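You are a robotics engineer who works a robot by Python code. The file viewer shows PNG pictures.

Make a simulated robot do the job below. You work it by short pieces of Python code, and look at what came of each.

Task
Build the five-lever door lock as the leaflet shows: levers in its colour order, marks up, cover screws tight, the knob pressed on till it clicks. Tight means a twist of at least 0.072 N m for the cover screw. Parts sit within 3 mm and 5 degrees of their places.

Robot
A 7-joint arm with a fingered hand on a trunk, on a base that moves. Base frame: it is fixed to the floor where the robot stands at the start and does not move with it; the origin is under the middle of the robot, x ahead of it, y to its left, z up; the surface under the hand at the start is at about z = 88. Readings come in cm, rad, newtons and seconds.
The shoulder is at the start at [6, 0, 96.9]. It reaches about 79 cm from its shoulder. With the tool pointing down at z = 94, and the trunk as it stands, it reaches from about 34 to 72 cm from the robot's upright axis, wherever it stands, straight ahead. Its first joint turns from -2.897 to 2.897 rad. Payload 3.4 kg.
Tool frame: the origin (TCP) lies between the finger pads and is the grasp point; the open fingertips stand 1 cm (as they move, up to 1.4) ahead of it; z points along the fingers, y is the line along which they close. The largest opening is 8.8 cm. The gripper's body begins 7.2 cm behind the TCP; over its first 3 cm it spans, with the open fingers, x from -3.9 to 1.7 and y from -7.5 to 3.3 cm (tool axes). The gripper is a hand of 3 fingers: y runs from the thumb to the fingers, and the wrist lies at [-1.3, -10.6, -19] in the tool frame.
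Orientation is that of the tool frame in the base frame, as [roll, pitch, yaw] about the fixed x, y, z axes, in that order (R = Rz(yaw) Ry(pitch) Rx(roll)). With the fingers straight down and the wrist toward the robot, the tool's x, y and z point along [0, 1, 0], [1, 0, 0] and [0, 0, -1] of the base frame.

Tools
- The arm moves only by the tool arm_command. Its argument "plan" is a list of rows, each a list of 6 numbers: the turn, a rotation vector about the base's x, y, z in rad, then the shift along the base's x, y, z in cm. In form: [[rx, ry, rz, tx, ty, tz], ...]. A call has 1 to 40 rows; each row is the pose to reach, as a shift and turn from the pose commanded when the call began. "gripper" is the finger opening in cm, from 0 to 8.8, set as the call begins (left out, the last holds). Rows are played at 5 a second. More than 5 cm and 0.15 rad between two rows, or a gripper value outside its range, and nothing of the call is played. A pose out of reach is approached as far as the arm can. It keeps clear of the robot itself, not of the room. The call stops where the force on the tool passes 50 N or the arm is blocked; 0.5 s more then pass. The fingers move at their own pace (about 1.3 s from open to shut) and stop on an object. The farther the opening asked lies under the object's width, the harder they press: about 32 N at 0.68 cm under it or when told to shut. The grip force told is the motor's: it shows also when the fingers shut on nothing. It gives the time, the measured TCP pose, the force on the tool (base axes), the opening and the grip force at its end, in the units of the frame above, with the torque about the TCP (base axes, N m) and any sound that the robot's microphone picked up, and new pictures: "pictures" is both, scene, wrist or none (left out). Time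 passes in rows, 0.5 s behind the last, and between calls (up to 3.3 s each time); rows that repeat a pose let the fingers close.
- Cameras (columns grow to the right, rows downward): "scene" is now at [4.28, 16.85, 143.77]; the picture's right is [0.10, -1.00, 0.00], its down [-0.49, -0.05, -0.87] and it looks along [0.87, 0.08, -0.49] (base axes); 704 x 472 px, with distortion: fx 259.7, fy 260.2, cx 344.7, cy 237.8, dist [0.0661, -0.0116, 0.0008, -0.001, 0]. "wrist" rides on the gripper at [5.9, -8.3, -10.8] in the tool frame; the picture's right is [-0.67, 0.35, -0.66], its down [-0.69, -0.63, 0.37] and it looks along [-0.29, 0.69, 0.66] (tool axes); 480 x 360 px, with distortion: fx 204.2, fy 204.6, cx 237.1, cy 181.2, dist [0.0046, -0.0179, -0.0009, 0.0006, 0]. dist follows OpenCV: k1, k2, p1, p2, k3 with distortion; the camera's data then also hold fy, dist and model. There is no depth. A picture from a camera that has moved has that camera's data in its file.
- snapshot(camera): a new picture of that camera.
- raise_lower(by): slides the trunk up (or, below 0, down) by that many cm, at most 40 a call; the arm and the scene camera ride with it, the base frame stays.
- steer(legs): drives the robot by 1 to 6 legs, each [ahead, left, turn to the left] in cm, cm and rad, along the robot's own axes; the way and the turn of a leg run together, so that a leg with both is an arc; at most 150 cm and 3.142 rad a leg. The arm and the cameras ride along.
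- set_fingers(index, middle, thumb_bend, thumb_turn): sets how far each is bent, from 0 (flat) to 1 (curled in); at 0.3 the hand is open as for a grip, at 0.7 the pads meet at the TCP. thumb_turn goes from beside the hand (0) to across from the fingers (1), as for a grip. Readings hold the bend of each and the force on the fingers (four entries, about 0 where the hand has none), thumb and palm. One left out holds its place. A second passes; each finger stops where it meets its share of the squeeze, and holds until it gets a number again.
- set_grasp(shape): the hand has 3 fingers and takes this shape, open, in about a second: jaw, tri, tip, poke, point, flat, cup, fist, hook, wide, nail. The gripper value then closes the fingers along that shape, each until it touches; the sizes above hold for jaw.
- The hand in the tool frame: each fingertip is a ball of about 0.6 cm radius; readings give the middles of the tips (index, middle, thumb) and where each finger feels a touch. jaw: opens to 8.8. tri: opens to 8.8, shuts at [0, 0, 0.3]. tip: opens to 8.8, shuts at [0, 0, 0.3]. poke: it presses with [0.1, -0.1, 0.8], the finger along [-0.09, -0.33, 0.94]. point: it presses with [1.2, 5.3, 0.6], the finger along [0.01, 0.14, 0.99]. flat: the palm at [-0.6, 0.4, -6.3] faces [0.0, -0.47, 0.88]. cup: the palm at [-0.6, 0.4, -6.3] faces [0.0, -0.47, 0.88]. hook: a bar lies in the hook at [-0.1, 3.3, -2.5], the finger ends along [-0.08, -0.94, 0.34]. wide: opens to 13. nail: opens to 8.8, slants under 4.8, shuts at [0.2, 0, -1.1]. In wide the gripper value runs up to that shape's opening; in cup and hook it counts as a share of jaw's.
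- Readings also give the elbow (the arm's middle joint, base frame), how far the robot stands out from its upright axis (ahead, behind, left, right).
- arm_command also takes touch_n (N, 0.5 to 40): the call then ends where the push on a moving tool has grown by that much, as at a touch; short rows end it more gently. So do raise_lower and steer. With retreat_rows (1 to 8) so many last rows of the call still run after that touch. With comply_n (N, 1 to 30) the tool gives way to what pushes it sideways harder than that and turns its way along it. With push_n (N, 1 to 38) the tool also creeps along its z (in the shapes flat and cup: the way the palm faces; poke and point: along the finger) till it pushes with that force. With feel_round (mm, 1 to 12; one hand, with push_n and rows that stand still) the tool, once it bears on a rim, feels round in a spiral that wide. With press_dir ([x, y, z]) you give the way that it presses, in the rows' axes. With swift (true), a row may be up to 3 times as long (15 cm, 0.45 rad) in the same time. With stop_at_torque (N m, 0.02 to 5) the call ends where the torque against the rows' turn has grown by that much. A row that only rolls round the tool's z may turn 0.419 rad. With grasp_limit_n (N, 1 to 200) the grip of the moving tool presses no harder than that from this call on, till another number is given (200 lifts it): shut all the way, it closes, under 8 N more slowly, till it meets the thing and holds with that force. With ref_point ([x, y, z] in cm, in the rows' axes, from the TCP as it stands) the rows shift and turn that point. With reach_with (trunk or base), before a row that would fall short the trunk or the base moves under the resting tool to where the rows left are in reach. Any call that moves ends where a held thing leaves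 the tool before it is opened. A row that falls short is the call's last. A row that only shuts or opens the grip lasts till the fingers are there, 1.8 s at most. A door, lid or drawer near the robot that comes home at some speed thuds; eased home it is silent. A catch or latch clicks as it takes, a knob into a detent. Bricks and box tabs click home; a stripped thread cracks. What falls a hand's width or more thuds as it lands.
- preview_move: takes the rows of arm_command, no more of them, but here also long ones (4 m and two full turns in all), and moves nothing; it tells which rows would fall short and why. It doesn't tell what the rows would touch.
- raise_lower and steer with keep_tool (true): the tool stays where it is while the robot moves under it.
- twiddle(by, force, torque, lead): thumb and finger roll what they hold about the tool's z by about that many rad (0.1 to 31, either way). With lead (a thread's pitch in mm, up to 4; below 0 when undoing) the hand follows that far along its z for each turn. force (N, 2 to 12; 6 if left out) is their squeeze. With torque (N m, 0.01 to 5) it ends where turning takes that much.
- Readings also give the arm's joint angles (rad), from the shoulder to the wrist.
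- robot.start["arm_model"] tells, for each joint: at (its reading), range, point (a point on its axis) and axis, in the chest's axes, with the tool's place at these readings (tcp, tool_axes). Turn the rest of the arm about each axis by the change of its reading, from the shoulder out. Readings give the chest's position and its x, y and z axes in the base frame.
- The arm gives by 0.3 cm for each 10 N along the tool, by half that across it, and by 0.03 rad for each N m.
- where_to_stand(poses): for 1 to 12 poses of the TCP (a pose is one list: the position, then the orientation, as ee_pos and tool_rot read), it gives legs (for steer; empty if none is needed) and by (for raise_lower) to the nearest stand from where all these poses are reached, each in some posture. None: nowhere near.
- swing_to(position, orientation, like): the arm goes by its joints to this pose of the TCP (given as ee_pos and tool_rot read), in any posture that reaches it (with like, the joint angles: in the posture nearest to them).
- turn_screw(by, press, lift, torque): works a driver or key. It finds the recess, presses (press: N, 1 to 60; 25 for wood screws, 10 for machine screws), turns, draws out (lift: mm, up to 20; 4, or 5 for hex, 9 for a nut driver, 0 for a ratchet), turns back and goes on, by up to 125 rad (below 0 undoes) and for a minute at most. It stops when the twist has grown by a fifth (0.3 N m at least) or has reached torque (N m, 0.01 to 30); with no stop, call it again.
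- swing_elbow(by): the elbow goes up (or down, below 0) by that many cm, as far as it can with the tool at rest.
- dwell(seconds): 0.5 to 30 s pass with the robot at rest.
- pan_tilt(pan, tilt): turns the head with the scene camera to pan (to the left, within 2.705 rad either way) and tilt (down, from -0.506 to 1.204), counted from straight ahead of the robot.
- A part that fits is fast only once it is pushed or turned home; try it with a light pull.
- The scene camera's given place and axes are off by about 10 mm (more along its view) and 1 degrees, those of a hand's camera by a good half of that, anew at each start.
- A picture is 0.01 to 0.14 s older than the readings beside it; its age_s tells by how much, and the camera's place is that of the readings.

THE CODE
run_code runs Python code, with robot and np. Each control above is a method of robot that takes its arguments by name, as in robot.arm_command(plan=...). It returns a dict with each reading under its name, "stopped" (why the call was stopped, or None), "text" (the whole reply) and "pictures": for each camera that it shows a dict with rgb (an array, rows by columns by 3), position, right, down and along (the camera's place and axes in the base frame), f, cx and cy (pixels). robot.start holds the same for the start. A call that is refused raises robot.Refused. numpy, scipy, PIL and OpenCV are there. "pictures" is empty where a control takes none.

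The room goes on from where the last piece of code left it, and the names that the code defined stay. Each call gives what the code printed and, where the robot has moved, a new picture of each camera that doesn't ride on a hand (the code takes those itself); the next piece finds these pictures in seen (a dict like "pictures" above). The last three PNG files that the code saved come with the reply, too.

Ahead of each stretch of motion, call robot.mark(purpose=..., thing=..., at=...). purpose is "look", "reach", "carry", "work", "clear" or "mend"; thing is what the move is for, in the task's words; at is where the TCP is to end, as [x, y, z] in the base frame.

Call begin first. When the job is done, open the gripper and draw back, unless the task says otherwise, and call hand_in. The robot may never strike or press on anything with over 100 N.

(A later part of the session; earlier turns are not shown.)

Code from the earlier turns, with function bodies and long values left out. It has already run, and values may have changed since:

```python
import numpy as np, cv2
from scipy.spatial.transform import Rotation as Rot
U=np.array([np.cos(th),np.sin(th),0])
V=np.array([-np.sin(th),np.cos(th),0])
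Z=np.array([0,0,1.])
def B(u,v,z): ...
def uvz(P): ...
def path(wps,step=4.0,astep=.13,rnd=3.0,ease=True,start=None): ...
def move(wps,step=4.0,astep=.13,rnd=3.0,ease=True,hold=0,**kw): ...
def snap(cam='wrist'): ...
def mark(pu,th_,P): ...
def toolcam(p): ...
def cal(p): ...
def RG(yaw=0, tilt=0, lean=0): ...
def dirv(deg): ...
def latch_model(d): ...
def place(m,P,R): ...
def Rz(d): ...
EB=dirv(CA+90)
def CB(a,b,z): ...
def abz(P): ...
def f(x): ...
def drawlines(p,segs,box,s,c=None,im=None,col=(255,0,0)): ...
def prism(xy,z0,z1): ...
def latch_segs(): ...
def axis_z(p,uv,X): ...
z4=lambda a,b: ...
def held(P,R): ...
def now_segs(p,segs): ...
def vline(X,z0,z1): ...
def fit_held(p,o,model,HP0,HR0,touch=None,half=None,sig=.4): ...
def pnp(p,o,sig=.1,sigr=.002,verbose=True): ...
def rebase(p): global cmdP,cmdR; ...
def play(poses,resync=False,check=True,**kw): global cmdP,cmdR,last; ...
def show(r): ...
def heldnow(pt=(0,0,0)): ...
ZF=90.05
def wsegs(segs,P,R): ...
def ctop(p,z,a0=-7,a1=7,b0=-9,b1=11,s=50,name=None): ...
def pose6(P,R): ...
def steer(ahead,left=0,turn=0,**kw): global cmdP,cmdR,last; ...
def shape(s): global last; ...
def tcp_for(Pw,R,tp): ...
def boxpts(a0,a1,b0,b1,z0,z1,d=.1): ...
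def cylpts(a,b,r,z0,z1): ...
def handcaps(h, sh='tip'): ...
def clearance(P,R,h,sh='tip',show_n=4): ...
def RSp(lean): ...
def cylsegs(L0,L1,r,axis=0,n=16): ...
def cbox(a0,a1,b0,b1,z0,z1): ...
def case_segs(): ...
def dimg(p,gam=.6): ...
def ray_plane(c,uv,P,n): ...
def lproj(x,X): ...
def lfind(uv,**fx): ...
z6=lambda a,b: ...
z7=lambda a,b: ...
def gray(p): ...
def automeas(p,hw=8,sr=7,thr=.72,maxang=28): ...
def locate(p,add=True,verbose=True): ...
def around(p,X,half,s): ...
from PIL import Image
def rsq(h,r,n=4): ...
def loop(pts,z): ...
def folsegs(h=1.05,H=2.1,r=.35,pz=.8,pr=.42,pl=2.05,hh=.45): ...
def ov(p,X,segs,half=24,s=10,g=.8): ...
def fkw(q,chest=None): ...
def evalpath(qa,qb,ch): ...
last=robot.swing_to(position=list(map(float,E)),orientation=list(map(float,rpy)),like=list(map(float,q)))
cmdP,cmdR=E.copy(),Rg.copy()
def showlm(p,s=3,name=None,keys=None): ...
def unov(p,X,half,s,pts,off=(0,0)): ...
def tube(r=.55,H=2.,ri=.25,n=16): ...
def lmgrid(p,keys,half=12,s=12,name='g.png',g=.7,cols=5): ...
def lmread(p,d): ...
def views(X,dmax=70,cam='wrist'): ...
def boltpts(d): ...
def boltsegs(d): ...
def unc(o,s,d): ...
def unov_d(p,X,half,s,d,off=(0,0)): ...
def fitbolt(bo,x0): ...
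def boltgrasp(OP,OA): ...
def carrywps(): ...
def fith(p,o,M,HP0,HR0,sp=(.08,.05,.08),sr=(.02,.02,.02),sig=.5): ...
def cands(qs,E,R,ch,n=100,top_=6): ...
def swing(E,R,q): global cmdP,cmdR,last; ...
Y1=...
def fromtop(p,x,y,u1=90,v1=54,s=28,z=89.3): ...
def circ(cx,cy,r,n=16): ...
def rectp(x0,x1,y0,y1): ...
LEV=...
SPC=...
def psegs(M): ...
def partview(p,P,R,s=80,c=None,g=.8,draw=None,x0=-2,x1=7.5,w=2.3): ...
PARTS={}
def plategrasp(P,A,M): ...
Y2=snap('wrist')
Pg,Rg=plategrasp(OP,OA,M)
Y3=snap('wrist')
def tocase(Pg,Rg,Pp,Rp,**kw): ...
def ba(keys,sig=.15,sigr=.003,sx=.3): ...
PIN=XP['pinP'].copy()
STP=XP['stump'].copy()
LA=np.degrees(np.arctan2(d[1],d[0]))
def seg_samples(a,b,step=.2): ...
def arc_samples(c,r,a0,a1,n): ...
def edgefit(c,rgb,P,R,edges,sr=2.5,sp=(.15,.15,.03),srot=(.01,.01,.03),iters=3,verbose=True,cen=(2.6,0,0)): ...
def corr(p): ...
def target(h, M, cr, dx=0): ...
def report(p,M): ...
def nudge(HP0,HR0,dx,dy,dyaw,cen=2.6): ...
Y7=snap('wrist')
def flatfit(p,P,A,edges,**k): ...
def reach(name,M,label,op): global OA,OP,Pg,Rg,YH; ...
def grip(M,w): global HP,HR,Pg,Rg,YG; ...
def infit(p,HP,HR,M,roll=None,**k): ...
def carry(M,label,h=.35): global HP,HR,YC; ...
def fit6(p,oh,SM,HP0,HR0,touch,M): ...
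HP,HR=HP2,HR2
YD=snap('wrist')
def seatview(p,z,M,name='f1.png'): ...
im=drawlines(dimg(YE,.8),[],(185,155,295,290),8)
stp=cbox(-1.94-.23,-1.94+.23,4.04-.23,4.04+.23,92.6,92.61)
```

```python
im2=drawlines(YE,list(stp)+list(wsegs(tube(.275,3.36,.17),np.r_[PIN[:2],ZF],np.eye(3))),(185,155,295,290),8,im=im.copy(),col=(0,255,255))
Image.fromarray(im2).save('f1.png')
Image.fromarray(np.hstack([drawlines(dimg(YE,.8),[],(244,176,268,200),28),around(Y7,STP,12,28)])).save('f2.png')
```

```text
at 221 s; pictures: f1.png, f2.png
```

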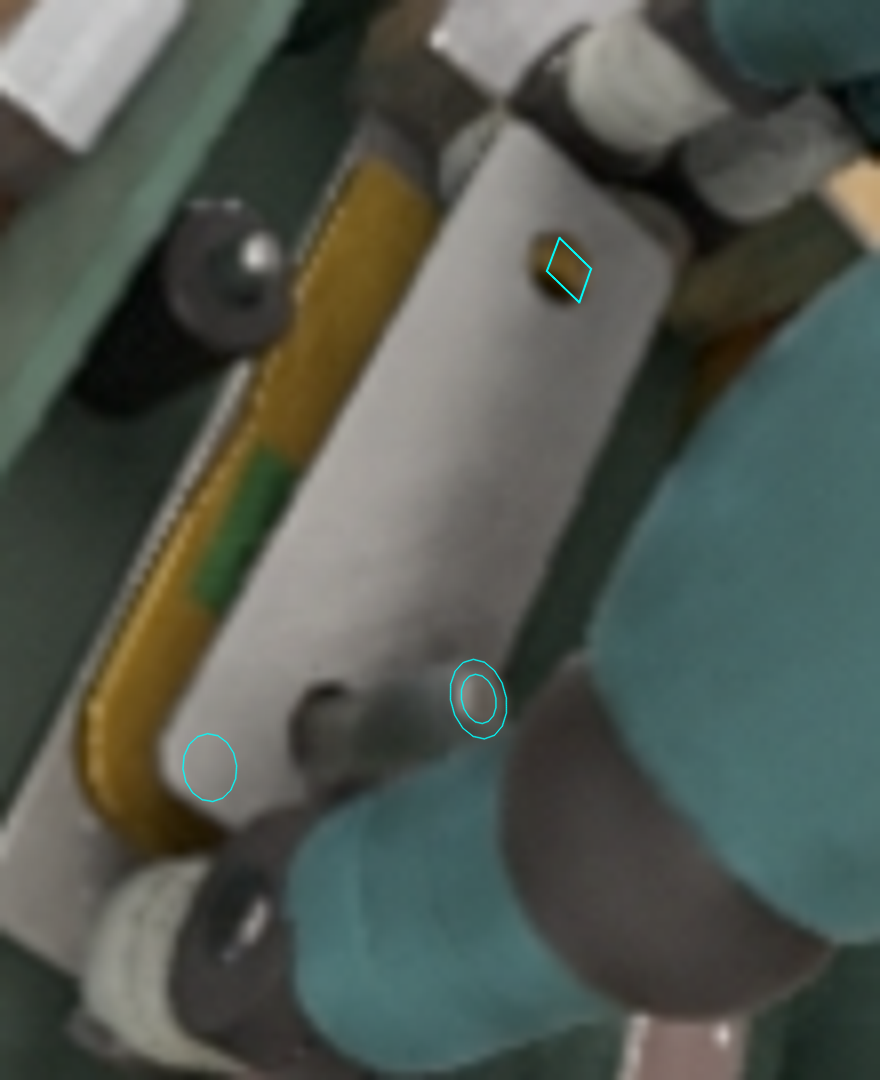

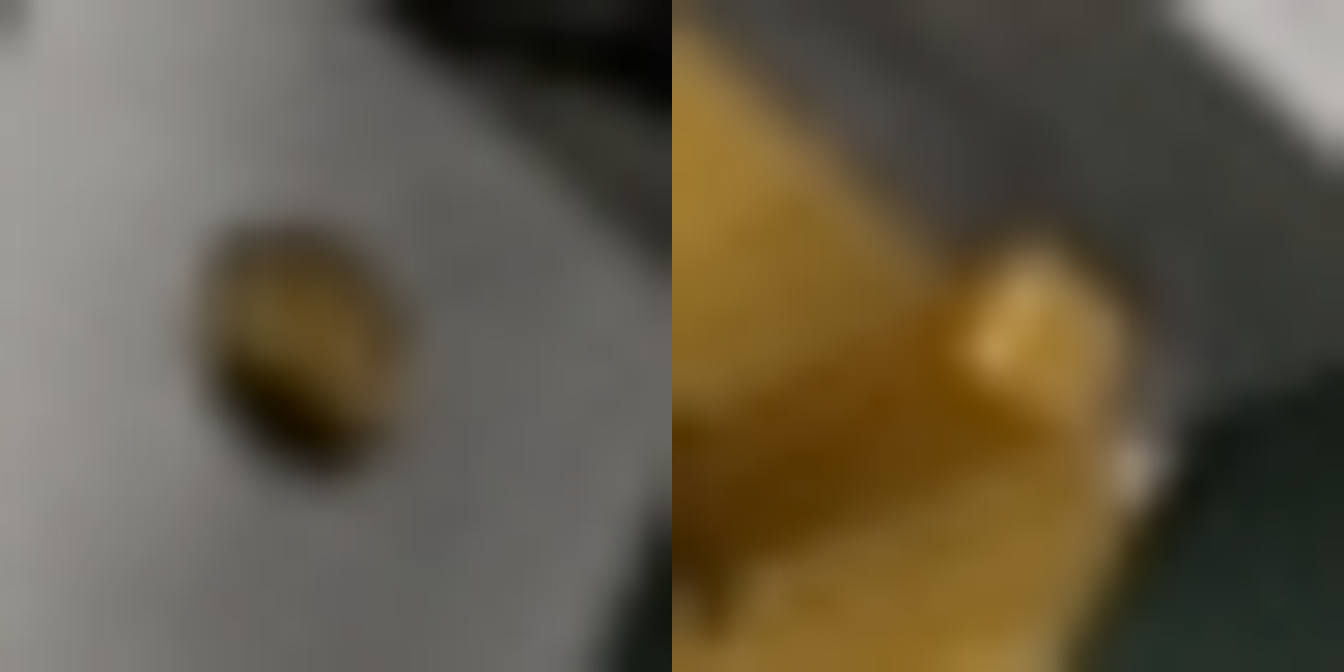

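```python
P0=cmdP.copy();R0=cmdR.copy();cr=corr(YE)
print(abz(YE['fix'][0]),[abz(YE['fix'][0]+YE['fix'][1]@np.array(t)) for t in last['fingertips']])
R1=RG(LA,0,0.5)
mid=np.array([-.21,4.18,.3])
Pt=CB(-1.98,4.8,93.85)-R1@mid-cr[0]
mark('mend','spacer',Pt-Z*.5)
play([(P0+Z*.45+EB*.06,R0),(P0+Z*.9+EB*.1,R0),(P0+Z*1.35+EB*.35,R0),(P0+Z*2+EB*.4,R0),(P0+Z*2.5,R1),(Pt,R1)])
YF=snap('wrist');locate(YF,add=False)
im=drawlines(dimg(YF,.8),list(stp),(170,160,280,295),8,col=(0,255,255));Image.fromarray(im).save('f1.png')
print([abz(YF['fix'][0]+YF['fix'][1]@np.array(t)) for t in last['fingertips']])
```

```text
[-2.093  1.479 91.73 ] [array([-2.348,  5.758, 91.436]), array([-1.027,  5.527, 91.491]), array([-2.274, -2.765, 91.442])]
t 222.9 uvz [60.938  2.202 94.04 ] rot [ 0.4 -0.  90.7] F [ 0.3 -0.2  0. ] M [0.01 0.02 0.02] w 6.67 g 0.0 ff [0.0, 0.0, 0.0, 0.0, 0.0, 0.0]
   ee-cmd [ 0.025 -0.062 -0.07 ]
located 12 / 12 rms 0.48 vs cmd [-0.076  0.131 -0.054] vs ee [-0.101  0.192  0.016] rot [-0.19  0.22 -0.01] ['bFR', 'post', 'bFL', 'pinB', 'c1a', 'c1b', 'c1c', 'c2a', 'c2b', 'c2c', 'bdFL', 'caseFR']
[array([-2.668,  4.773, 93.81 ]), array([-1.288,  4.8  , 93.795]), array([-2.177, -3.538, 93.783])]
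at 223 s; pictures: scene, f1.png
```

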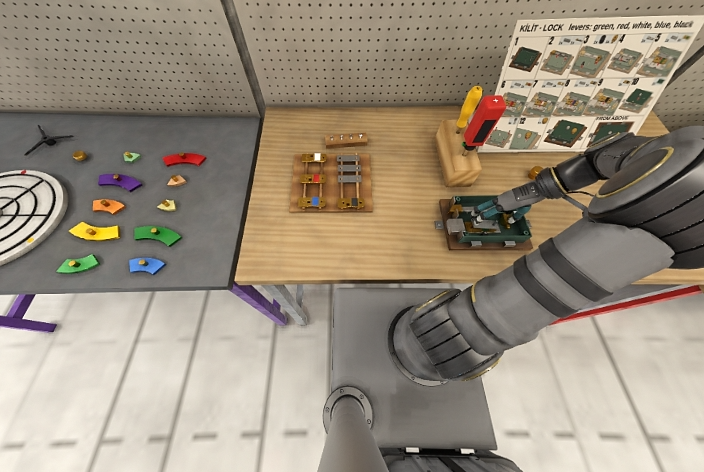

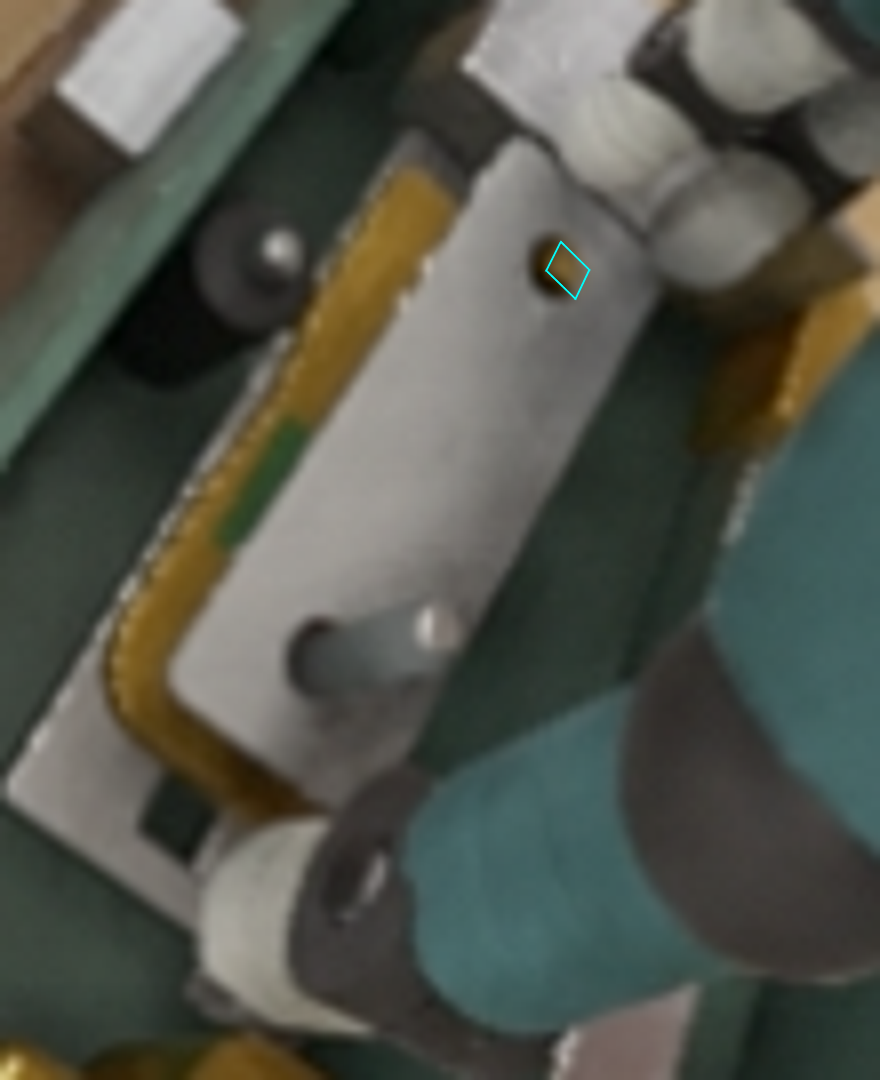

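```python
P0=cmdP.copy()
mark('mend','spacer',P0-Z*.9)
r=play([(P0-Z*d,R1) for d in (.25,.45,.65,.85,1.0)],touch_n=2)
print(P0[2]-cmdP[2],last.get('touch'))
YF=snap('wrist');locate(YF,add=False)
seatview(YF,90.76,SPC)
```

```text
t 224.3 uvz [60.786  2.32  93.13 ] rot [ 0.4 -0.  90.7] F [0.1 0.5 0.3] M [ 0.03  0.01 -0.01] w 6.68 g 0.1 ff [0.0, 0.0, 0.1, 0.0, 0.0, 0.1]
   ee-cmd [-0.127  0.057  0.02 ]
1.0 None
located 11 / 11 rms 0.57 vs cmd [-0.106  0.122 -0.016] vs ee [ 0.022  0.065 -0.036] rot [-0.16  0.19 -0.06] ['bFR', 'post', 'bFL', 'pinB', 'c1a', 'c1b', 'c1c', 'c2a', 'c2b', 'c2c', 'bdFL']
at 224 s; pictures: scene, f1.png
```

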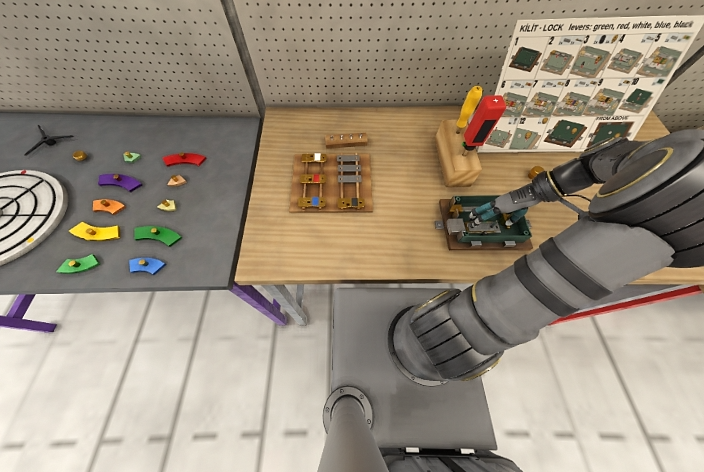

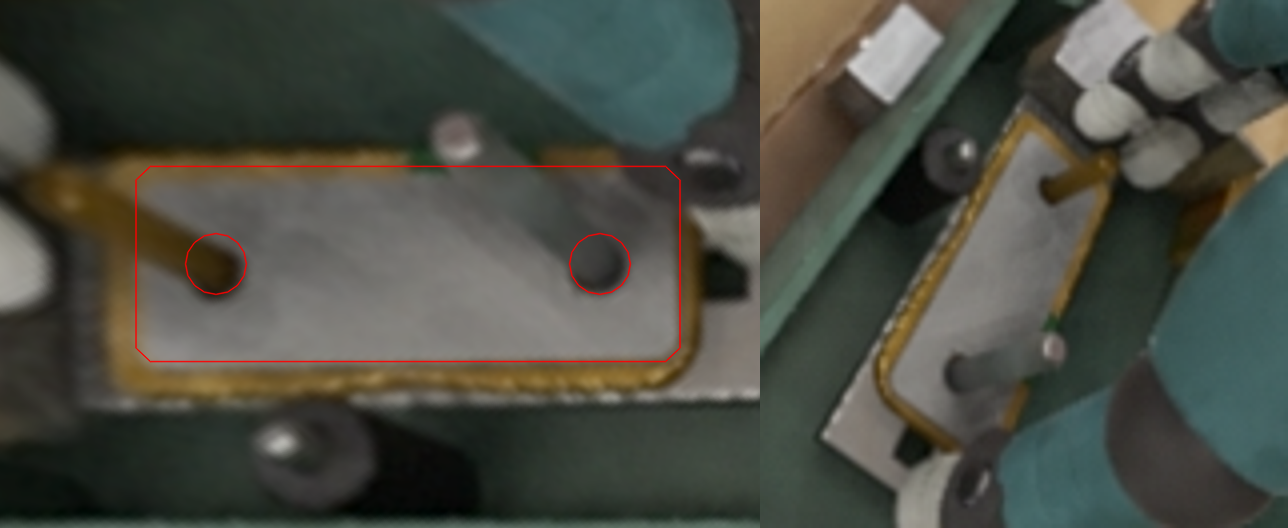

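```python
CR=corr(YF)
for n in ('red','white','blue'): PARTS[n]=(PARTS[n][0],91.0)
reach('red',LEV,'red lever',8.5)
```

```text
t 228.3 uvz [77.039 47.331 91.05 ] rot [ 0.4 -0.5 91.2] F [0.1 0.9 0.4] M [0.01 0.01 0.02] w 8.24 g 0.1 ff [0.0, 0.0, 0.1, 0.1, 0.1, 0.0]
   ee-cmd [0.012 0.032 0.08 ]
edgefit n 59 / 59 med 0.15 d [-0.159 -0.012 -0.   ] [0.01 0.01 0.09]
[[0.5, 4.87, 0.25], [-0.92, 4.77, 0.26], [0.06, -4.84, 0.23]] [0.065, 0.789, 0.55, 1.449, 0.34, 0.806, -1.499]
at 228 s; pictures: scene, f1.png
```

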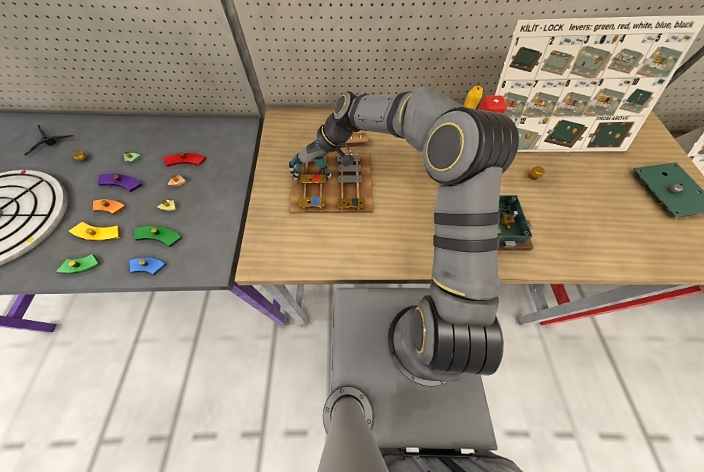

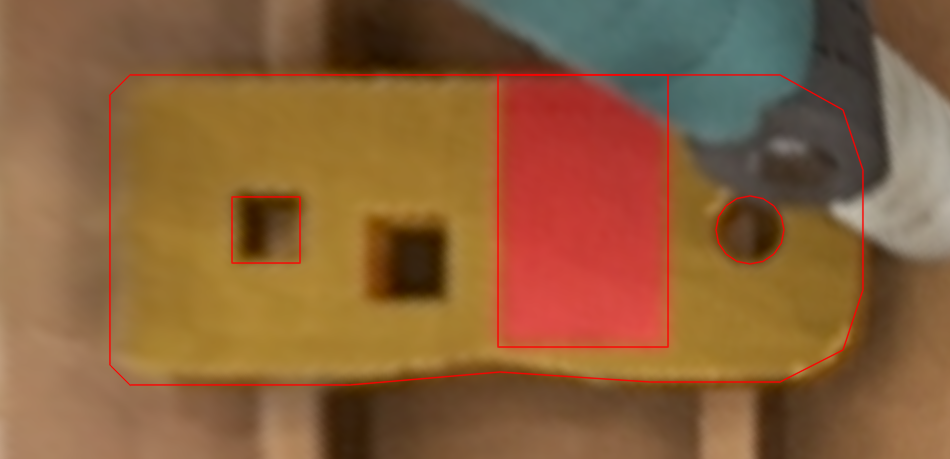

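```python
full=LEV['edges']+seg_samples((.82,-1.0),(.82,-.4),.12)+seg_samples((2.8,-1.55),(4.3,-1.55),.15)+arc_samples((0,0),.34,60,220,8)
for p,n in ((Y1,'red'),(Y2,'red'),(Y3,'red'),(Y2,'green'),(YH,'red'),(Y1,'blue'),(Y2,'blue'),(Y3,'blue'),(YH,'blue')):
    print(n,end=' ');edgefit(cal(p),p['rgb'],PARTS[n][0],Rz(91),full,sp=(.3,.3,.3),srot=(.002,.002,.04))
    print('    ee-cmd',uvz(p['ee']-p['cmd'][0]))
```

```text
red edgefit n 82 / 82 med 0.1 d [-0.032 -0.018 -0.019] [0.01 0.01 0.15]
    ee-cmd [ 0.024 -0.037 -0.05 ]
red edgefit n 82 / 82 med 0.11 d [0.006 0.051 0.036] [0.02 0.02 0.3 ]
    ee-cmd [ 0.165 -0.046 -0.05 ]
red edgefit n 82 / 82 med 0.11 d [-0.018 -0.052  0.036] [ 0.02  0.   -0.17]
    ee-cmd [-0.042 -0.107  0.02 ]
green edgefit n 82 / 82 med 0.08 d [ 0.061  0.034 -0.028] [0.01 0.01 0.3 ]
    ee-cmd [ 0.165 -0.046 -0.05 ]
red edgefit n 82 / 82 med 0.09 d [-0.06  -0.089 -0.152] [-0.    0.   -0.09]
    ee-cmd [0.012 0.032 0.08 ]
blue edgefit n 82 / 82 med 0.11 d [ 0.008  0.009 -0.083] [0.03 0.03 0.13]
    ee-cmd [ 0.024 -0.037 -0.05 ]
blue edgefit n 82 / 82 med 0.1 d [ 0.04   0.074 -0.028] [0.05 0.02 0.39]
    ee-cmd [ 0.165 -0.046 -0.05 ]
blue edgefit n 82 / 82 med 0.1 d [ 0.061 -0.045  0.005] [0.06 0.02 0.  ]
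    ee-cmd [-0.042 -0.107  0.02 ]
blue edgefit n 82 / 82 med 0.15 d [-0.023 -0.085 -0.093] [ 0.03  0.06 -0.41]
    ee-cmd [0.012 0.032 0.08 ]
at 228 s; pictures: none, as the robot has not moved
```

```python
LEV['full']=full;SPC['full']=SPC['edges']+seg_samples((5.84,-.9),(5.84,.9))+seg_samples((1.2,-1.22),(2.6,-1.22))
def hoverfit(p,P,A,M):
    P2,R2=edgefit(cal(p),p['rgb'],P,Rz(A),M['full'],sp=(.12,.12,.1),srot=(.002,.002,.02));x=R2[:,0];return P2,np.degrees(np.arctan2(x@V,x@U))
OP,OA=hoverfit(YH,*PARTS['red'],LEV)
def grip(M,w,n,dz=0):
    global Pg,Rg,HP,HR,YG
    Pg,Rg=plategrasp(OP,OA,M);Pg=Pg+Z*dz
    play([(Pg+Z*.65,Rg),(Pg+Z*.18,Rg),(Pg,Rg)])
    play([(Pg,Rg)],gripper=w,grasp_limit_n=n)
    YG=snap('wrist');YG['fix']=YG['cmd']
    HR=Rg.T@Rz(OA);HP=Rg.T@(OP-Pg)
    HP,HR=infit(YG,HP,HR,M);print(HP,last['fingertips'],last.get('touch'))
    Image.fromarray(partview(YG,HP,HR,100,c=toolcam(YG),draw=M)).save('f0.png')
    return all(t is not None and -.05<t[2]<.5 for t in last['touch'])
if grip(LEV,6.6,7): carry(LEV,'red lever')
```

```text
edgefit n 82 / 82 med 0.09 d [-0.072 -0.079 -0.132] [ 0.    0.01 -0.06]
t 229.2 uvz [77.115 47.186 89.63 ] rot [ 0.4 -0.5 91.2] F [ 0.2  0.3 -0.2] M [-0.   -0.02  0.  ] w 8.24 g 0.0 ff [0.0, 0.0, 0.0, 0.0, 0.1, 0.0]
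   ee-cmd [ 0.008 -0.043  0.091]
t 230.4 uvz [77.105 47.188 89.64 ] rot [ 0.4 -0.5 91.2] F [1.2 0.6 0.2] M [ 0.01 -0.01  0.01] w 7.39 g 6.8 ff [3.8, 2.1, 0.1, 0.0, 6.0, 0.1]
   > mean force: [0.06, -0.04, 0.12]
   > touch: [[0.53, 3.8, 0.09], [-0.91, 3.85, 0.33], [0.02, -3.62, 0.12]]
   ee-cmd [-0.002 -0.042  0.101]
edgefit n 59 / 59 med 0.1 d [0.15  0.011 0.   ] [ 0.01 -0.01 -0.7 ]
[-0.057 -2.523  0.078] [[0.5, 4.26, 0.42], [-0.82, 4.24, 0.39], [0.05, -4.06, 0.3]] [[0.53, 3.8, 0.09], [-0.91, 3.85, 0.33], [0.02, -3.62, 0.12]]
t 234.0 uvz [60.976  3.281 94.16 ] rot [ 0.4 -0.5 91.7] F [-0.7  0.5 -0.3] M [0.02 0.04 0.03] w 7.24 g 7.0 ff [3.5, 2.4, 0.0, 0.0, 5.6, 0.1]
   > touch: [[0.56, 3.74, 0.11], [-0.88, 3.72, 0.32], [0.04, -3.74, 0.12]]
   ee-cmd [-0.094  0.009 -0.013]
located 11 / 11 rms 0.50 vs cmd [-0.165  0.088 -0.027] vs ee [-0.071  0.078 -0.014] rot [ 0.16 -0.08  0.07] ['bFR', 'post', 'bFL', 'pinB', 'c1a', 'c1b', 'c1c', 'c2a', 'c2b', 'c2c', 'bdFL']
edgefit n 59 / 59 med 0.2 d [-0.03   0.122  0.001] [-0.   -0.01 -4.46]
pivot hole - pin [-0.379 -0.054  0.625]  stump hole - stump [-0.013 -0.08   1.443]
[[0.56, 3.74, 0.11], [-0.88, 3.72, 0.32], [0.04, -3.74, 0.12]]
at 234 s; pictures: scene, f0.png, f1.png
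```

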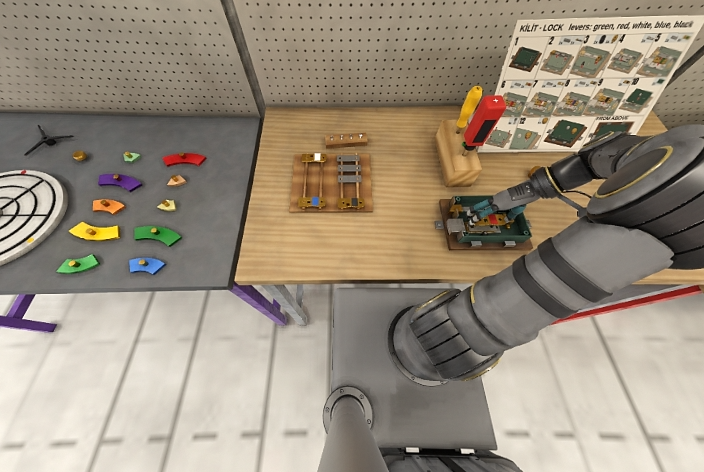

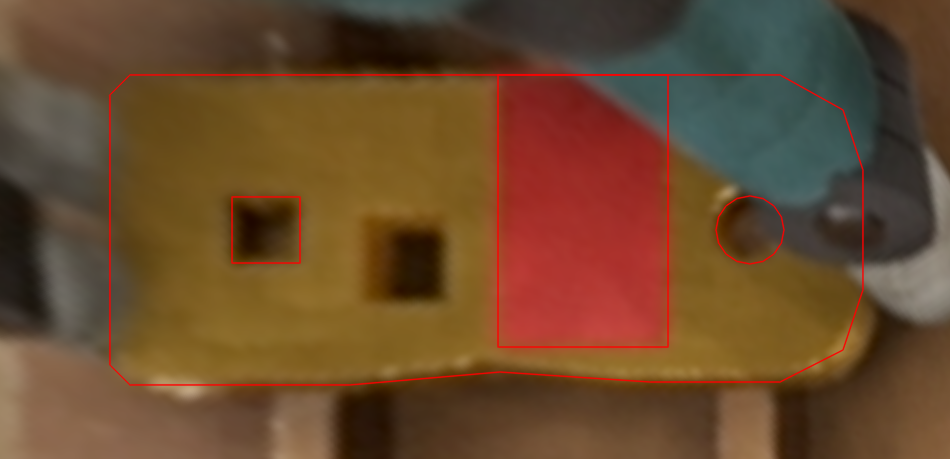

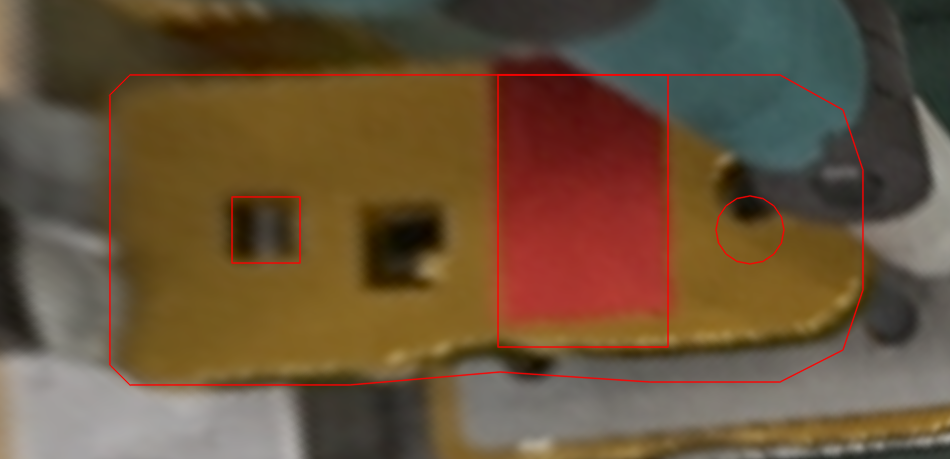

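```python
def infit(p,HP,HR,M,roll=None,sr=1.6,**k):
    roll=roll or (.05 if M is SPC else .0008)
    return edgefit(toolcam(p),p['rgb'],HP,HR,M['full'],sp=(.15,.15,.004),srot=(roll,.0008,.02),sr=sr,**k)
HR=Rg.T@Rz(OA);HP=Rg.T@(OP-Pg);HP,HR=infit(YG,HP,HR,LEV,sr=2.2)
HP,HR=infit(YC,HP,HR,LEV);report(YC,LEV)
Image.fromarray(partview(YC,HP,HR,100,c=toolcam(YC),draw=LEV)).save('f1.png')
```

```text
edgefit n 80 / 82 med 0.19 d [ 0.154 -0.005  0.001] [-0.   -0.   -0.35]
edgefit n 82 / 82 med 0.23 d [-0.044 -0.062 -0.   ] [ 0.02 -0.   -0.13]
pivot hole - pin [ 0.034 -0.072  0.626]  stump hole - stump [ 0.004 -0.083  1.442]
at 234 s; pictures: f1.png
```

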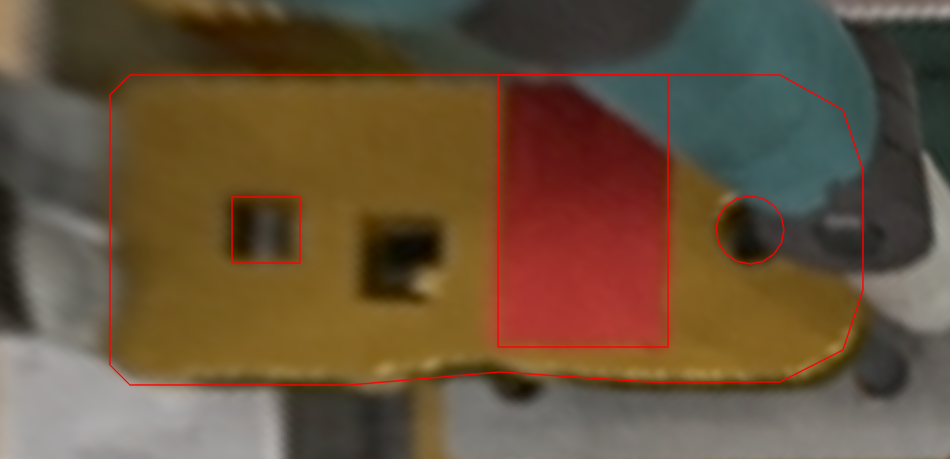

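```python
def insert(M,label,hend,op,zseat,dx=0,auto=True):
    global YD,YE,CR
    cr=corr(YC)
    hs=[.15,-.05,-.3,-.55,-.8,-1.0]+list(np.arange(-1.2,hend+.08,-.22))+[hend]
    ps=[target(h,M,cr,dx) for h in hs]
    mark('carry',label,ps[-1][0])
    r=play(ps,touch_n=2.5)
    YD=snap('wrist');locate(YD,add=False);report(YD,M);CR=corr(YD)
    h2=infit(YD,HP,HR,M,sr=2.0);c=np.array([M['D'],0,0]);sh=max(np.linalg.norm(h2[0]-HP),np.linalg.norm(h2[0]+h2[1]@c-HP-HR@c));print('shift in hand',round(sh,2))
    Image.fromarray(partview(YD,HP,HR,100,c=toolcam(YD),draw=M)).save('f0.png')
    if auto and not r['stopped'] and sh<.17: release(M,label,op,zseat)
def release(M,label,op,zseat):
    global YE
    mark('clear',label,cmdP+Z*4)
    play([(cmdP,cmdR)],gripper=op)
    YE=snap('wrist');locate(YE,add=False);seatview(YE,zseat,M)
insert(LEV,'red lever',-1.32,8.2,91.06,dx=.01)
```

```text
t 235.9 uvz [61.059  3.521 92.66 ] rot [ 0.3 -0.5 91.1] F [-1.5  0.8 -0.2] M [-0.02 -0.02 -0.01] w 7.24 g 6.4 ff [3.5, 2.3, 0.0, 0.1, 5.8, 0.1]
   > touch: [[0.53, 3.79, 0.16], [-0.94, 3.8, 0.29], [-0.01, -3.65, 0.04]]
   ee-cmd [0.008 0.166 0.133]
located 12 / 12 rms 0.51 vs cmd [0.009 0.213 0.08 ] vs ee [ 0.002  0.046 -0.053] rot [ 0.2  -0.14 -0.01] ['bFR', 'post', 'stFRt', 'bFL', 'pinB', 'c1a', 'c1b', 'c1c', 'c2a', 'c2b', 'c2c', 'bdFL']
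pivot hole - pin [ 0.174  0.132 -0.915]  stump hole - stump [ 0.18   0.121 -0.095]
edgefit n 80 / 82 med 0.2 d [ 0.005  0.007 -0.001] [ 0.02 -0.   -0.27]
shift in hand 0.02
t 237.4 uvz [61.071  3.529 92.66 ] rot [ 0.3 -0.5 91.1] F [-0.6 -0.3 -0.3] M [-0.02  0.01  0.01] w 8.11 g 0.0 ff [0.0, 0.1, 0.0, 0.1, 0.1, 0.1]
   > mean force: [-0.02, -0.08, -0.13]
   ee-cmd [0.019 0.174 0.133]
located 12 / 12 rms 0.42 vs cmd [0.024 0.222 0.078] vs ee [ 0.005  0.048 -0.055] rot [ 0.23 -0.14 -0.01] ['bFR', 'post', 'stFRt', 'bFL', 'pinB', 'c1a', 'c1b', 'c1c', 'c2a', 'c2b', 'c2c', 'bdFL']
at 237 s; pictures: scene, f0.png, f1.png
```

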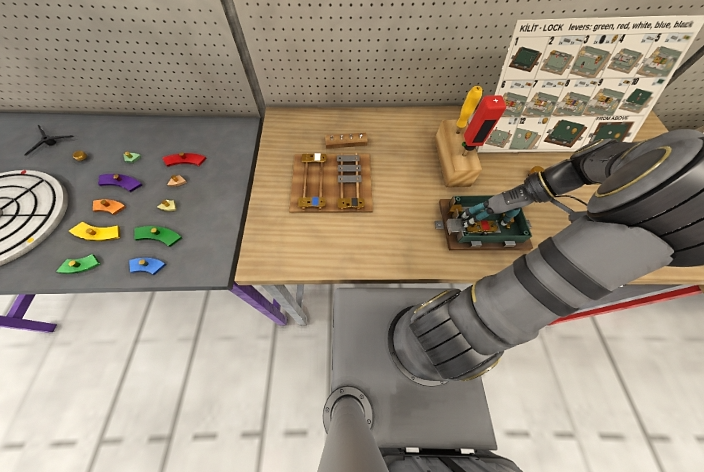

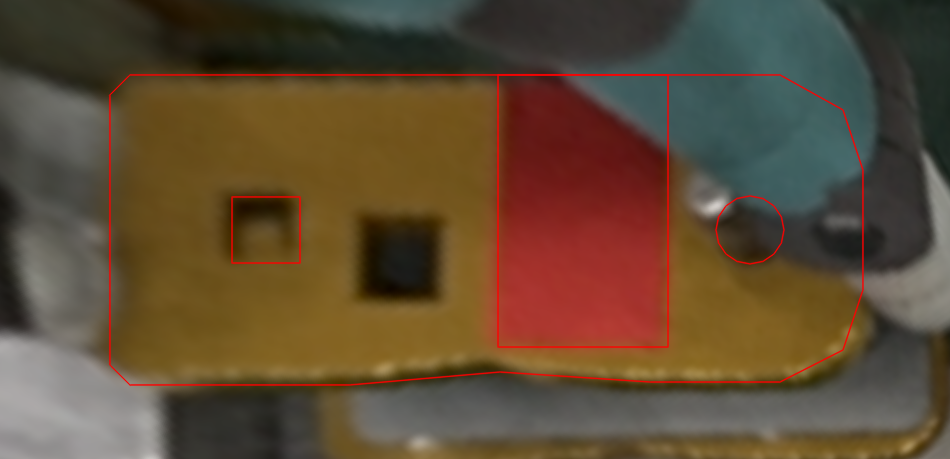

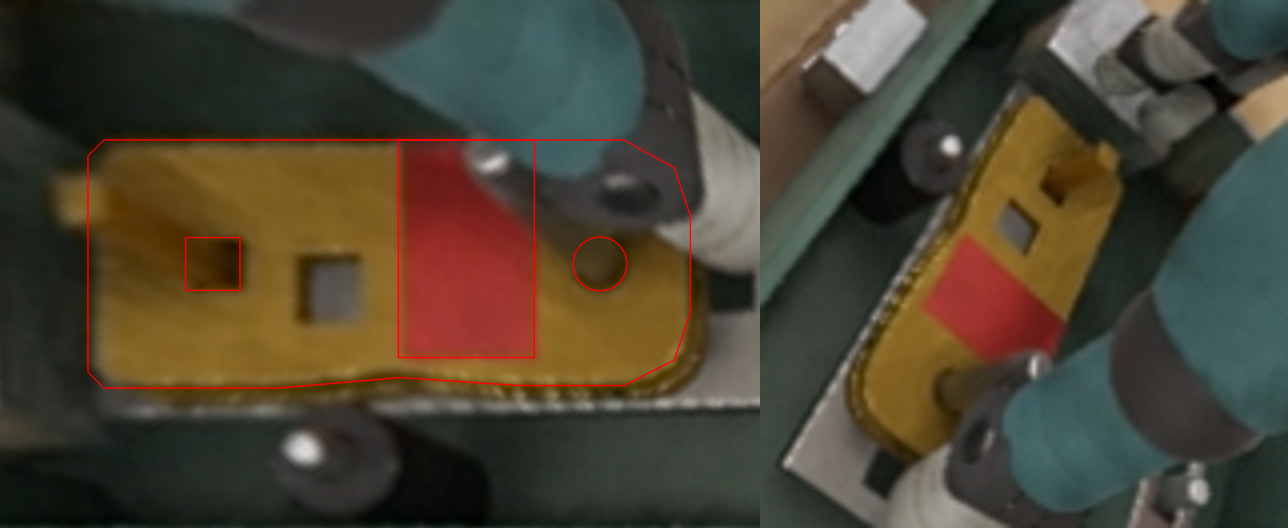

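```python
def reach(name,M,label,op):
    global Pg,Rg,OP,OA,YH
    OP,OA=PARTS[name];Pg,Rg=plategrasp(OP,OA,M)
    mark('reach',label,Pg)
    w=[(np.r_[cmdP[:2],max(cmdP[2],96.3)]+V*.3,cmdR)] if cmdP[2]<96 else []
    move(w+[(B(66,20,98),Rg),(Pg+Z*5-V*1,Rg),(Pg+Z*1.3,Rg)],step=4.8,rnd=4,gripper=op)
    YH=snap('wrist');YH['fix']=YH['cmd']
    OP,OA=hoverfit(YH,OP,OA,M)
    Image.fromarray(partview(YH,OP,Rz(OA),100,draw=M)).save('fh.png');print(last['fingertips'],last['joint angles'])
SPC['loops'][0]=[(-1.02,-1.05),(-.84,-1.22),(5.66,-1.22),(5.84,-1.05),(5.84,1.05),(5.66,1.22),(-.84,1.22),(-1.02,1.05)];SPC['loops'][2]=circ(4.82,0,.38)
reach('s2',SPC,'spacer',7.8)
print(uvz(OP),OA)
```

```text
t 241.1 uvz [77.252 36.733 90.82 ] rot [ 0.3 -0.4 90.7] F [0.4 0.2 0.1] M [ 0.04  0.   -0.04] w 7.8 g 0.0 ff [0.1, 0.1, 0.1, 0.0, 0.1, 0.1]
   ee-cmd [-0.009  0.046 -0.04 ]
edgefit n 77 / 77 med 0.11 d [-0.049 -0.05  -0.002] [ 0.01 -0.01  0.18]
[[0.58, 4.09, 0.46], [-0.9, 4.45, 0.25], [-0.06, -4.58, 0.23]] [0.333, 0.733, 0.576, 1.573, 0.361, 0.883, -1.7]
[77.458 34.204 89.377] 91.05650784281677
at 241 s; pictures: scene, fh.png
```

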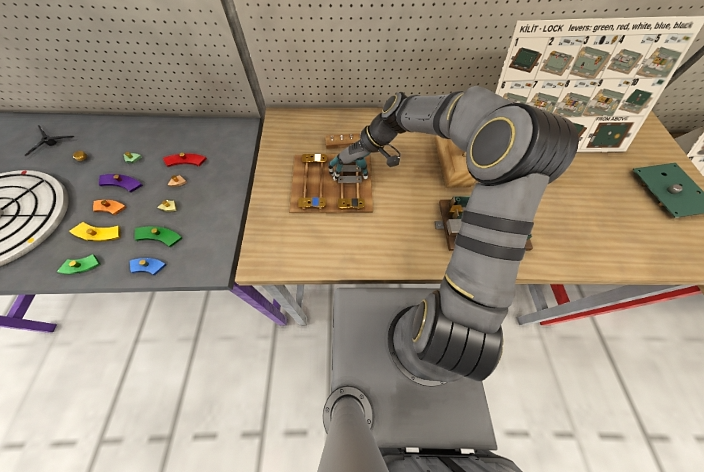

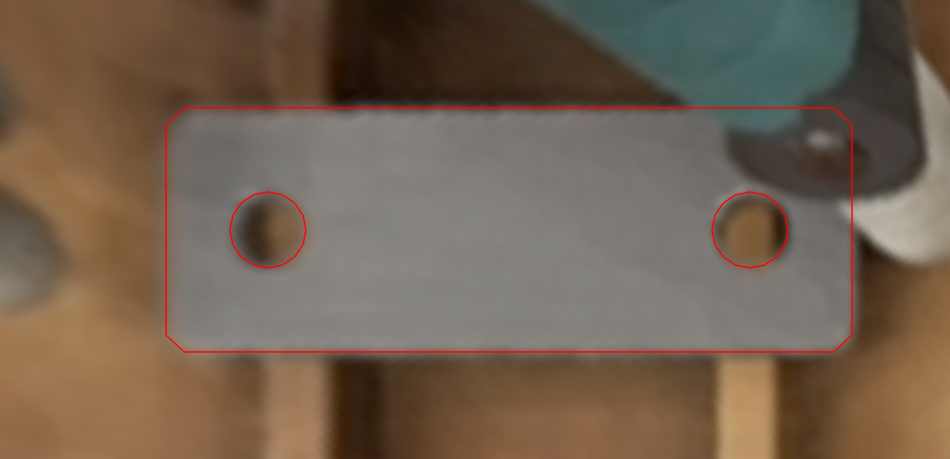

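```python
def grip(M,w,n,dz=0,op=None):
    global Pg,Rg,HP,HR,YG
    Pg,Rg=plategrasp(OP,OA,M);Pg=Pg+Z*dz
    kw=dict(gripper=op) if op else {}
    play([(Pg+Z*.9,Rg),(Pg+Z*.5,Rg),(Pg+Z*.15,Rg),(Pg,Rg)] if op else [(Pg+Z*.65,Rg),(Pg+Z*.18,Rg),(Pg,Rg)],**kw);print(last['fingertips'])
    play([(Pg,Rg)],gripper=w,grasp_limit_n=n)
    YG=snap('wrist');YG['fix']=YG['cmd']
    HR=Rg.T@Rz(OA);HP=Rg.T@(OP-Pg)
    HP,HR=infit(YG,HP,HR,M,sr=2.2);print(HP,last['fingertips'],last.get('touch'))
    Image.fromarray(partview(YG,HP,HR,100,c=toolcam(YG),draw=M)).save('f0.png')
    return all(t is not None and -.05<t[2]<.5 for t in last.get('touch',[None]))
print(grip(SPC,5.9,4,dz=.07,op=8.2))
```

```text
t 242.3 uvz [77.328 36.7   89.63 ] rot [ 0.3 -0.4 90.7] F [-0.1  0.1  0.2] M [0.03 0.01 0.02] w 8.01 g 0.1 ff [0.0, 0.1, 0.1, 0.1, 0.1, 0.0]
   ee-cmd [0.015 0.061 0.003]
[[0.51, 4.75, 0.24], [-0.95, 4.69, 0.26], [0.08, -4.8, 0.21]]
t 243.5 uvz [77.329 36.71  89.63 ] rot [ 0.3 -0.4 90.7] F [-0.4 -0.1  0.6] M [-0.01 -0.01  0.  ] w 6.55 g 3.1 ff [1.7, 0.8, 0.0, 0.0, 2.5, 0.0]
   > mean force: [0.05, -0.12, 0.12]
   > touch: [[0.61, 3.28, 0.23], [-0.84, 3.31, 0.35], [-0.01, -3.51, 0.28]]
   ee-cmd [0.016 0.07  0.003]
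edgefit n 77 / 77 med 0.19 d [-0.002 -0.056  0.001] [ 2.17 -0.01  0.76]
[-0.191 -2.442  0.229] [[0.43, 3.8, 0.31], [-0.94, 3.82, 0.3], [-0.01, -4.11, 0.3]] [[0.61, 3.28, 0.23], [-0.84, 3.31, 0.35], [-0.01, -3.51, 0.28]]
True
at 243 s; pictures: scene, f0.png
```

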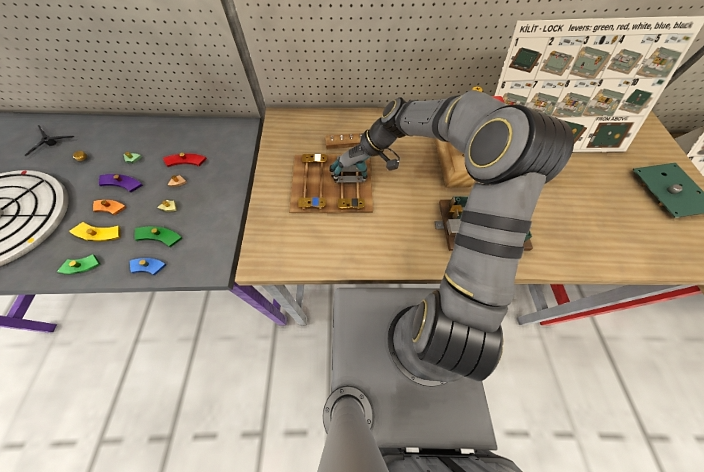

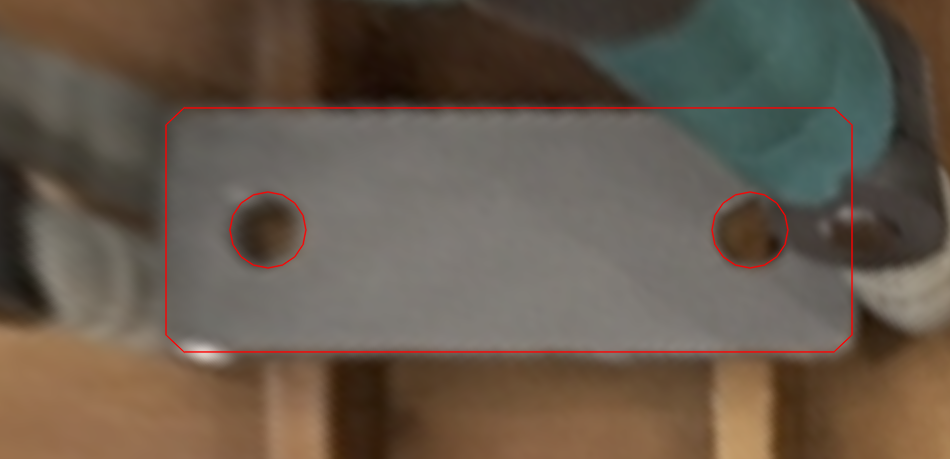

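```python
def carry(M,label,h=.35,start=True):
    global YC,HP,HR
    Pp,Rp=target(h,M,CRm())
    mark('carry',label,Pp-Z*1.6)
    ps=path([(Pg+Z*4.5,Rg),(B(66,22,98),Rp),(np.r_[Pp[:2],96.6]+V*.6,Rp),(Pp+Z*.3,Rp)],step=4.8,rnd=4)+[(Pp+Z*.08,Rp),(Pp,Rp)]
    play(ps)
    YC=snap('wrist');locate(YC,add=False);HP,HR=infit(YC,HP,HR,M);report(YC,M);print(last.get('touch'))
    Image.fromarray(partview(YC,HP,HR,100,c=toolcam(YC),draw=M)).save('f1.png')
def CRm(): return B(-.03,.15,.03)-B(0,0,0),Rot.from_rotvec(np.radians([.1,-.1,-.1])).as_matrix()
mark('carry','spacer',PIN)
play([(Pg+Z*.5,Rg),(Pg+Z*1.5,Rg)])
t=last.get('touch',[None]);print(t)
if all(x is not None and .05<x[2]<.48 for x in t): carry(SPC,'spacer')
```

```text
t 244.6 uvz [77.351 36.543 91.11 ] rot [ 0.3 -0.3 91.1] F [ 0.1  0.9 -0.8] M [ 0.03 -0.02 -0.02] w 6.28 g 3.7 ff [2.3, 1.4, 0.0, 0.1, 3.8, 0.1]
   > touch: [[0.42, 3.36, 0.16], [-0.89, 3.28, 0.25], [-0.03, -3.51, 0.11]]
   ee-cmd [ 0.038 -0.096 -0.017]
[[0.42, 3.36, 0.16], [-0.89, 3.28, 0.25], [-0.03, -3.51, 0.11]]
t 248.1 uvz [60.788  3.193 94.23 ] rot [ 0.4 -0.5 90.1] F [-0.5  1.1  0.3] M [ 0.    0.   -0.02] w 6.26 g 4.2 ff [2.2, 1.3, 0.0, 0.1, 3.6, 0.0]
   > touch: [[0.49, 3.34, 0.11], [-0.88, 3.35, 0.26], [-0.02, -3.49, 0.06]]
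   ee-cmd [-0.137  0.03   0.103]
located 12 / 12 rms 0.40 vs cmd [-0.133  0.15   0.034] vs ee [ 0.005  0.12  -0.07 ] rot [ 0.14 -0.16 -0.03] ['bFR', 'post', 'stFRt', 'bFL', 'pinB', 'c1a', 'c1b', 'c1c', 'c2a', 'c2b', 'c2c', 'bdFL']
edgefit n 74 / 77 med 0.33 d [ 0.033 -0.07  -0.   ] [1.98 0.   0.65]
pivot hole - pin [0.    0.035 0.488]  stump hole - stump [-0.06   0.004  1.306]
[[0.49, 3.34, 0.11], [-0.88, 3.35, 0.26], [-0.02, -3.49, 0.06]]
at 248 s; pictures: scene, f1.png
```

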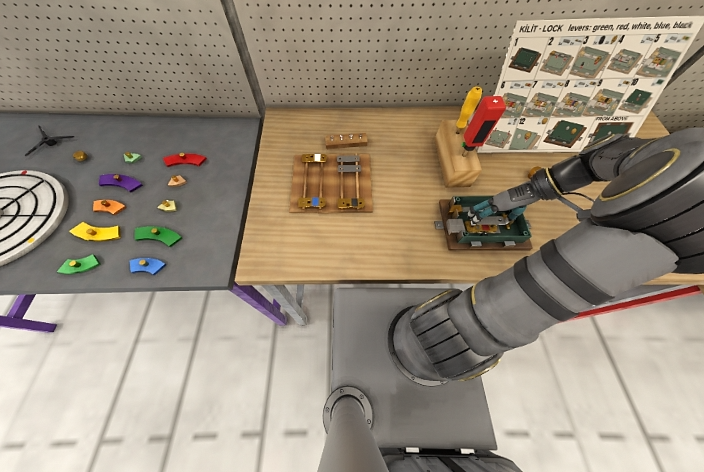

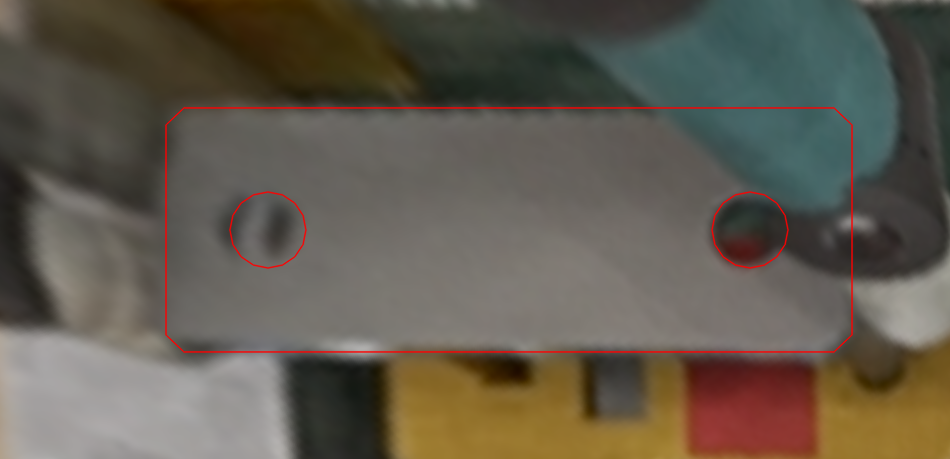

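```python
def refit_touch(p,M,touch):
    global HP,HR
    zt=np.mean([t[2] for t in touch if t])-M['t']/2;c=np.array([2.4,0,0]);dz=zt-(HP+HR@c)[2]
    v=(HP+HR@c)-toolcam(p)['position'];HP=HP+v/v[2]*dz*.85
    HP,HR=infit(p,HP,HR,M);report(p,M)
refit_touch(YC,SPC,last['touch'])
Image.fromarray(partview(YC,HP,HR,100,c=toolcam(YC),draw=SPC)).save('fh.png')
def blend(p,w=.7):
    a,b=corr(p),CRm();return a[0]*w+b[0]*(1-w),a[1]
def insert(M,label,hend,op,zseat,dx=0,auto=True):
    global YD,YE,CR
    cr=blend(YC)
    hs=[.2,0,-.25,-.5,-.72,-.92]+list(np.arange(-1.12,hend+.08,-.22))+[hend]
    ps=[target(h,M,cr,dx) for h in hs]
    mark('carry',label,ps[-1][0])
    r=play(ps,touch_n=2.5)
    YD=snap('wrist');locate(YD,add=False);report(YD,M);CR=corr(YD)
    h2=infit(YD,HP,HR,M,sr=2.0);c=np.array([M['D'],0,0]);sh=max(np.linalg.norm(h2[0]-HP),np.linalg.norm(h2[0]+h2[1]@c-HP-HR@c));print('shift in hand',round(sh,2))
    Image.fromarray(partview(YD,HP,HR,100,c=toolcam(YD),draw=M)).save('f0.png')
    ok=all(t is not None and -.15<t[2]<.55 for t in last.get('touch',[None]))
    if auto and ok and not r['stopped'] and sh<.17: release(M,label,op,zseat)
insert(SPC,'spacer',-1.65,7.1,91.15,dx=.02)
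```

```text
edgefit n 73 / 77 med 0.25 d [ 0.068 -0.007  0.001] [ 1.46 -0.01  0.13]
pivot hole - pin [-0.073 -0.013  0.638]  stump hole - stump [-0.144 -0.045  1.458]
t 250.4 uvz [61.006  3.164 92.03 ] rot [ 0.2 -0.3 89.5] F [0.5 0.4 1.7] M [0.01 0.01 0.02] w 6.05 g 3.5 ff [3.4, 0.1, 0.0, 0.0, 3.9, 0.0]
   > touch: [[0.48, 3.31, -0.07], -, [0.08, -3.28, -1.07]]
   ee-cmd [ 0.003 -0.036  0.05 ]
located 11 / 11 rms 0.54 vs cmd [-0.065  0.188  0.031] vs ee [-0.068  0.224 -0.019] rot [ 0.02 -0.14  0.27] ['post', 'stFRt', 'bFL', 'pinB', 'c1a', 'c1b', 'c1c', 'c2a', 'c2b', 'c2c', 'bdFL']
pivot hole - pin [ 0.051  0.058 -1.507]  stump hole - stump [ 0.025  0.027 -0.696]
edgefit n 49 / 77 med 0.39 d [ 0.019  0.016 -0.   ] [1.58 0.   0.37]
shift in hand 0.04
at 250 s; pictures: scene, fh.png, f0.png
```

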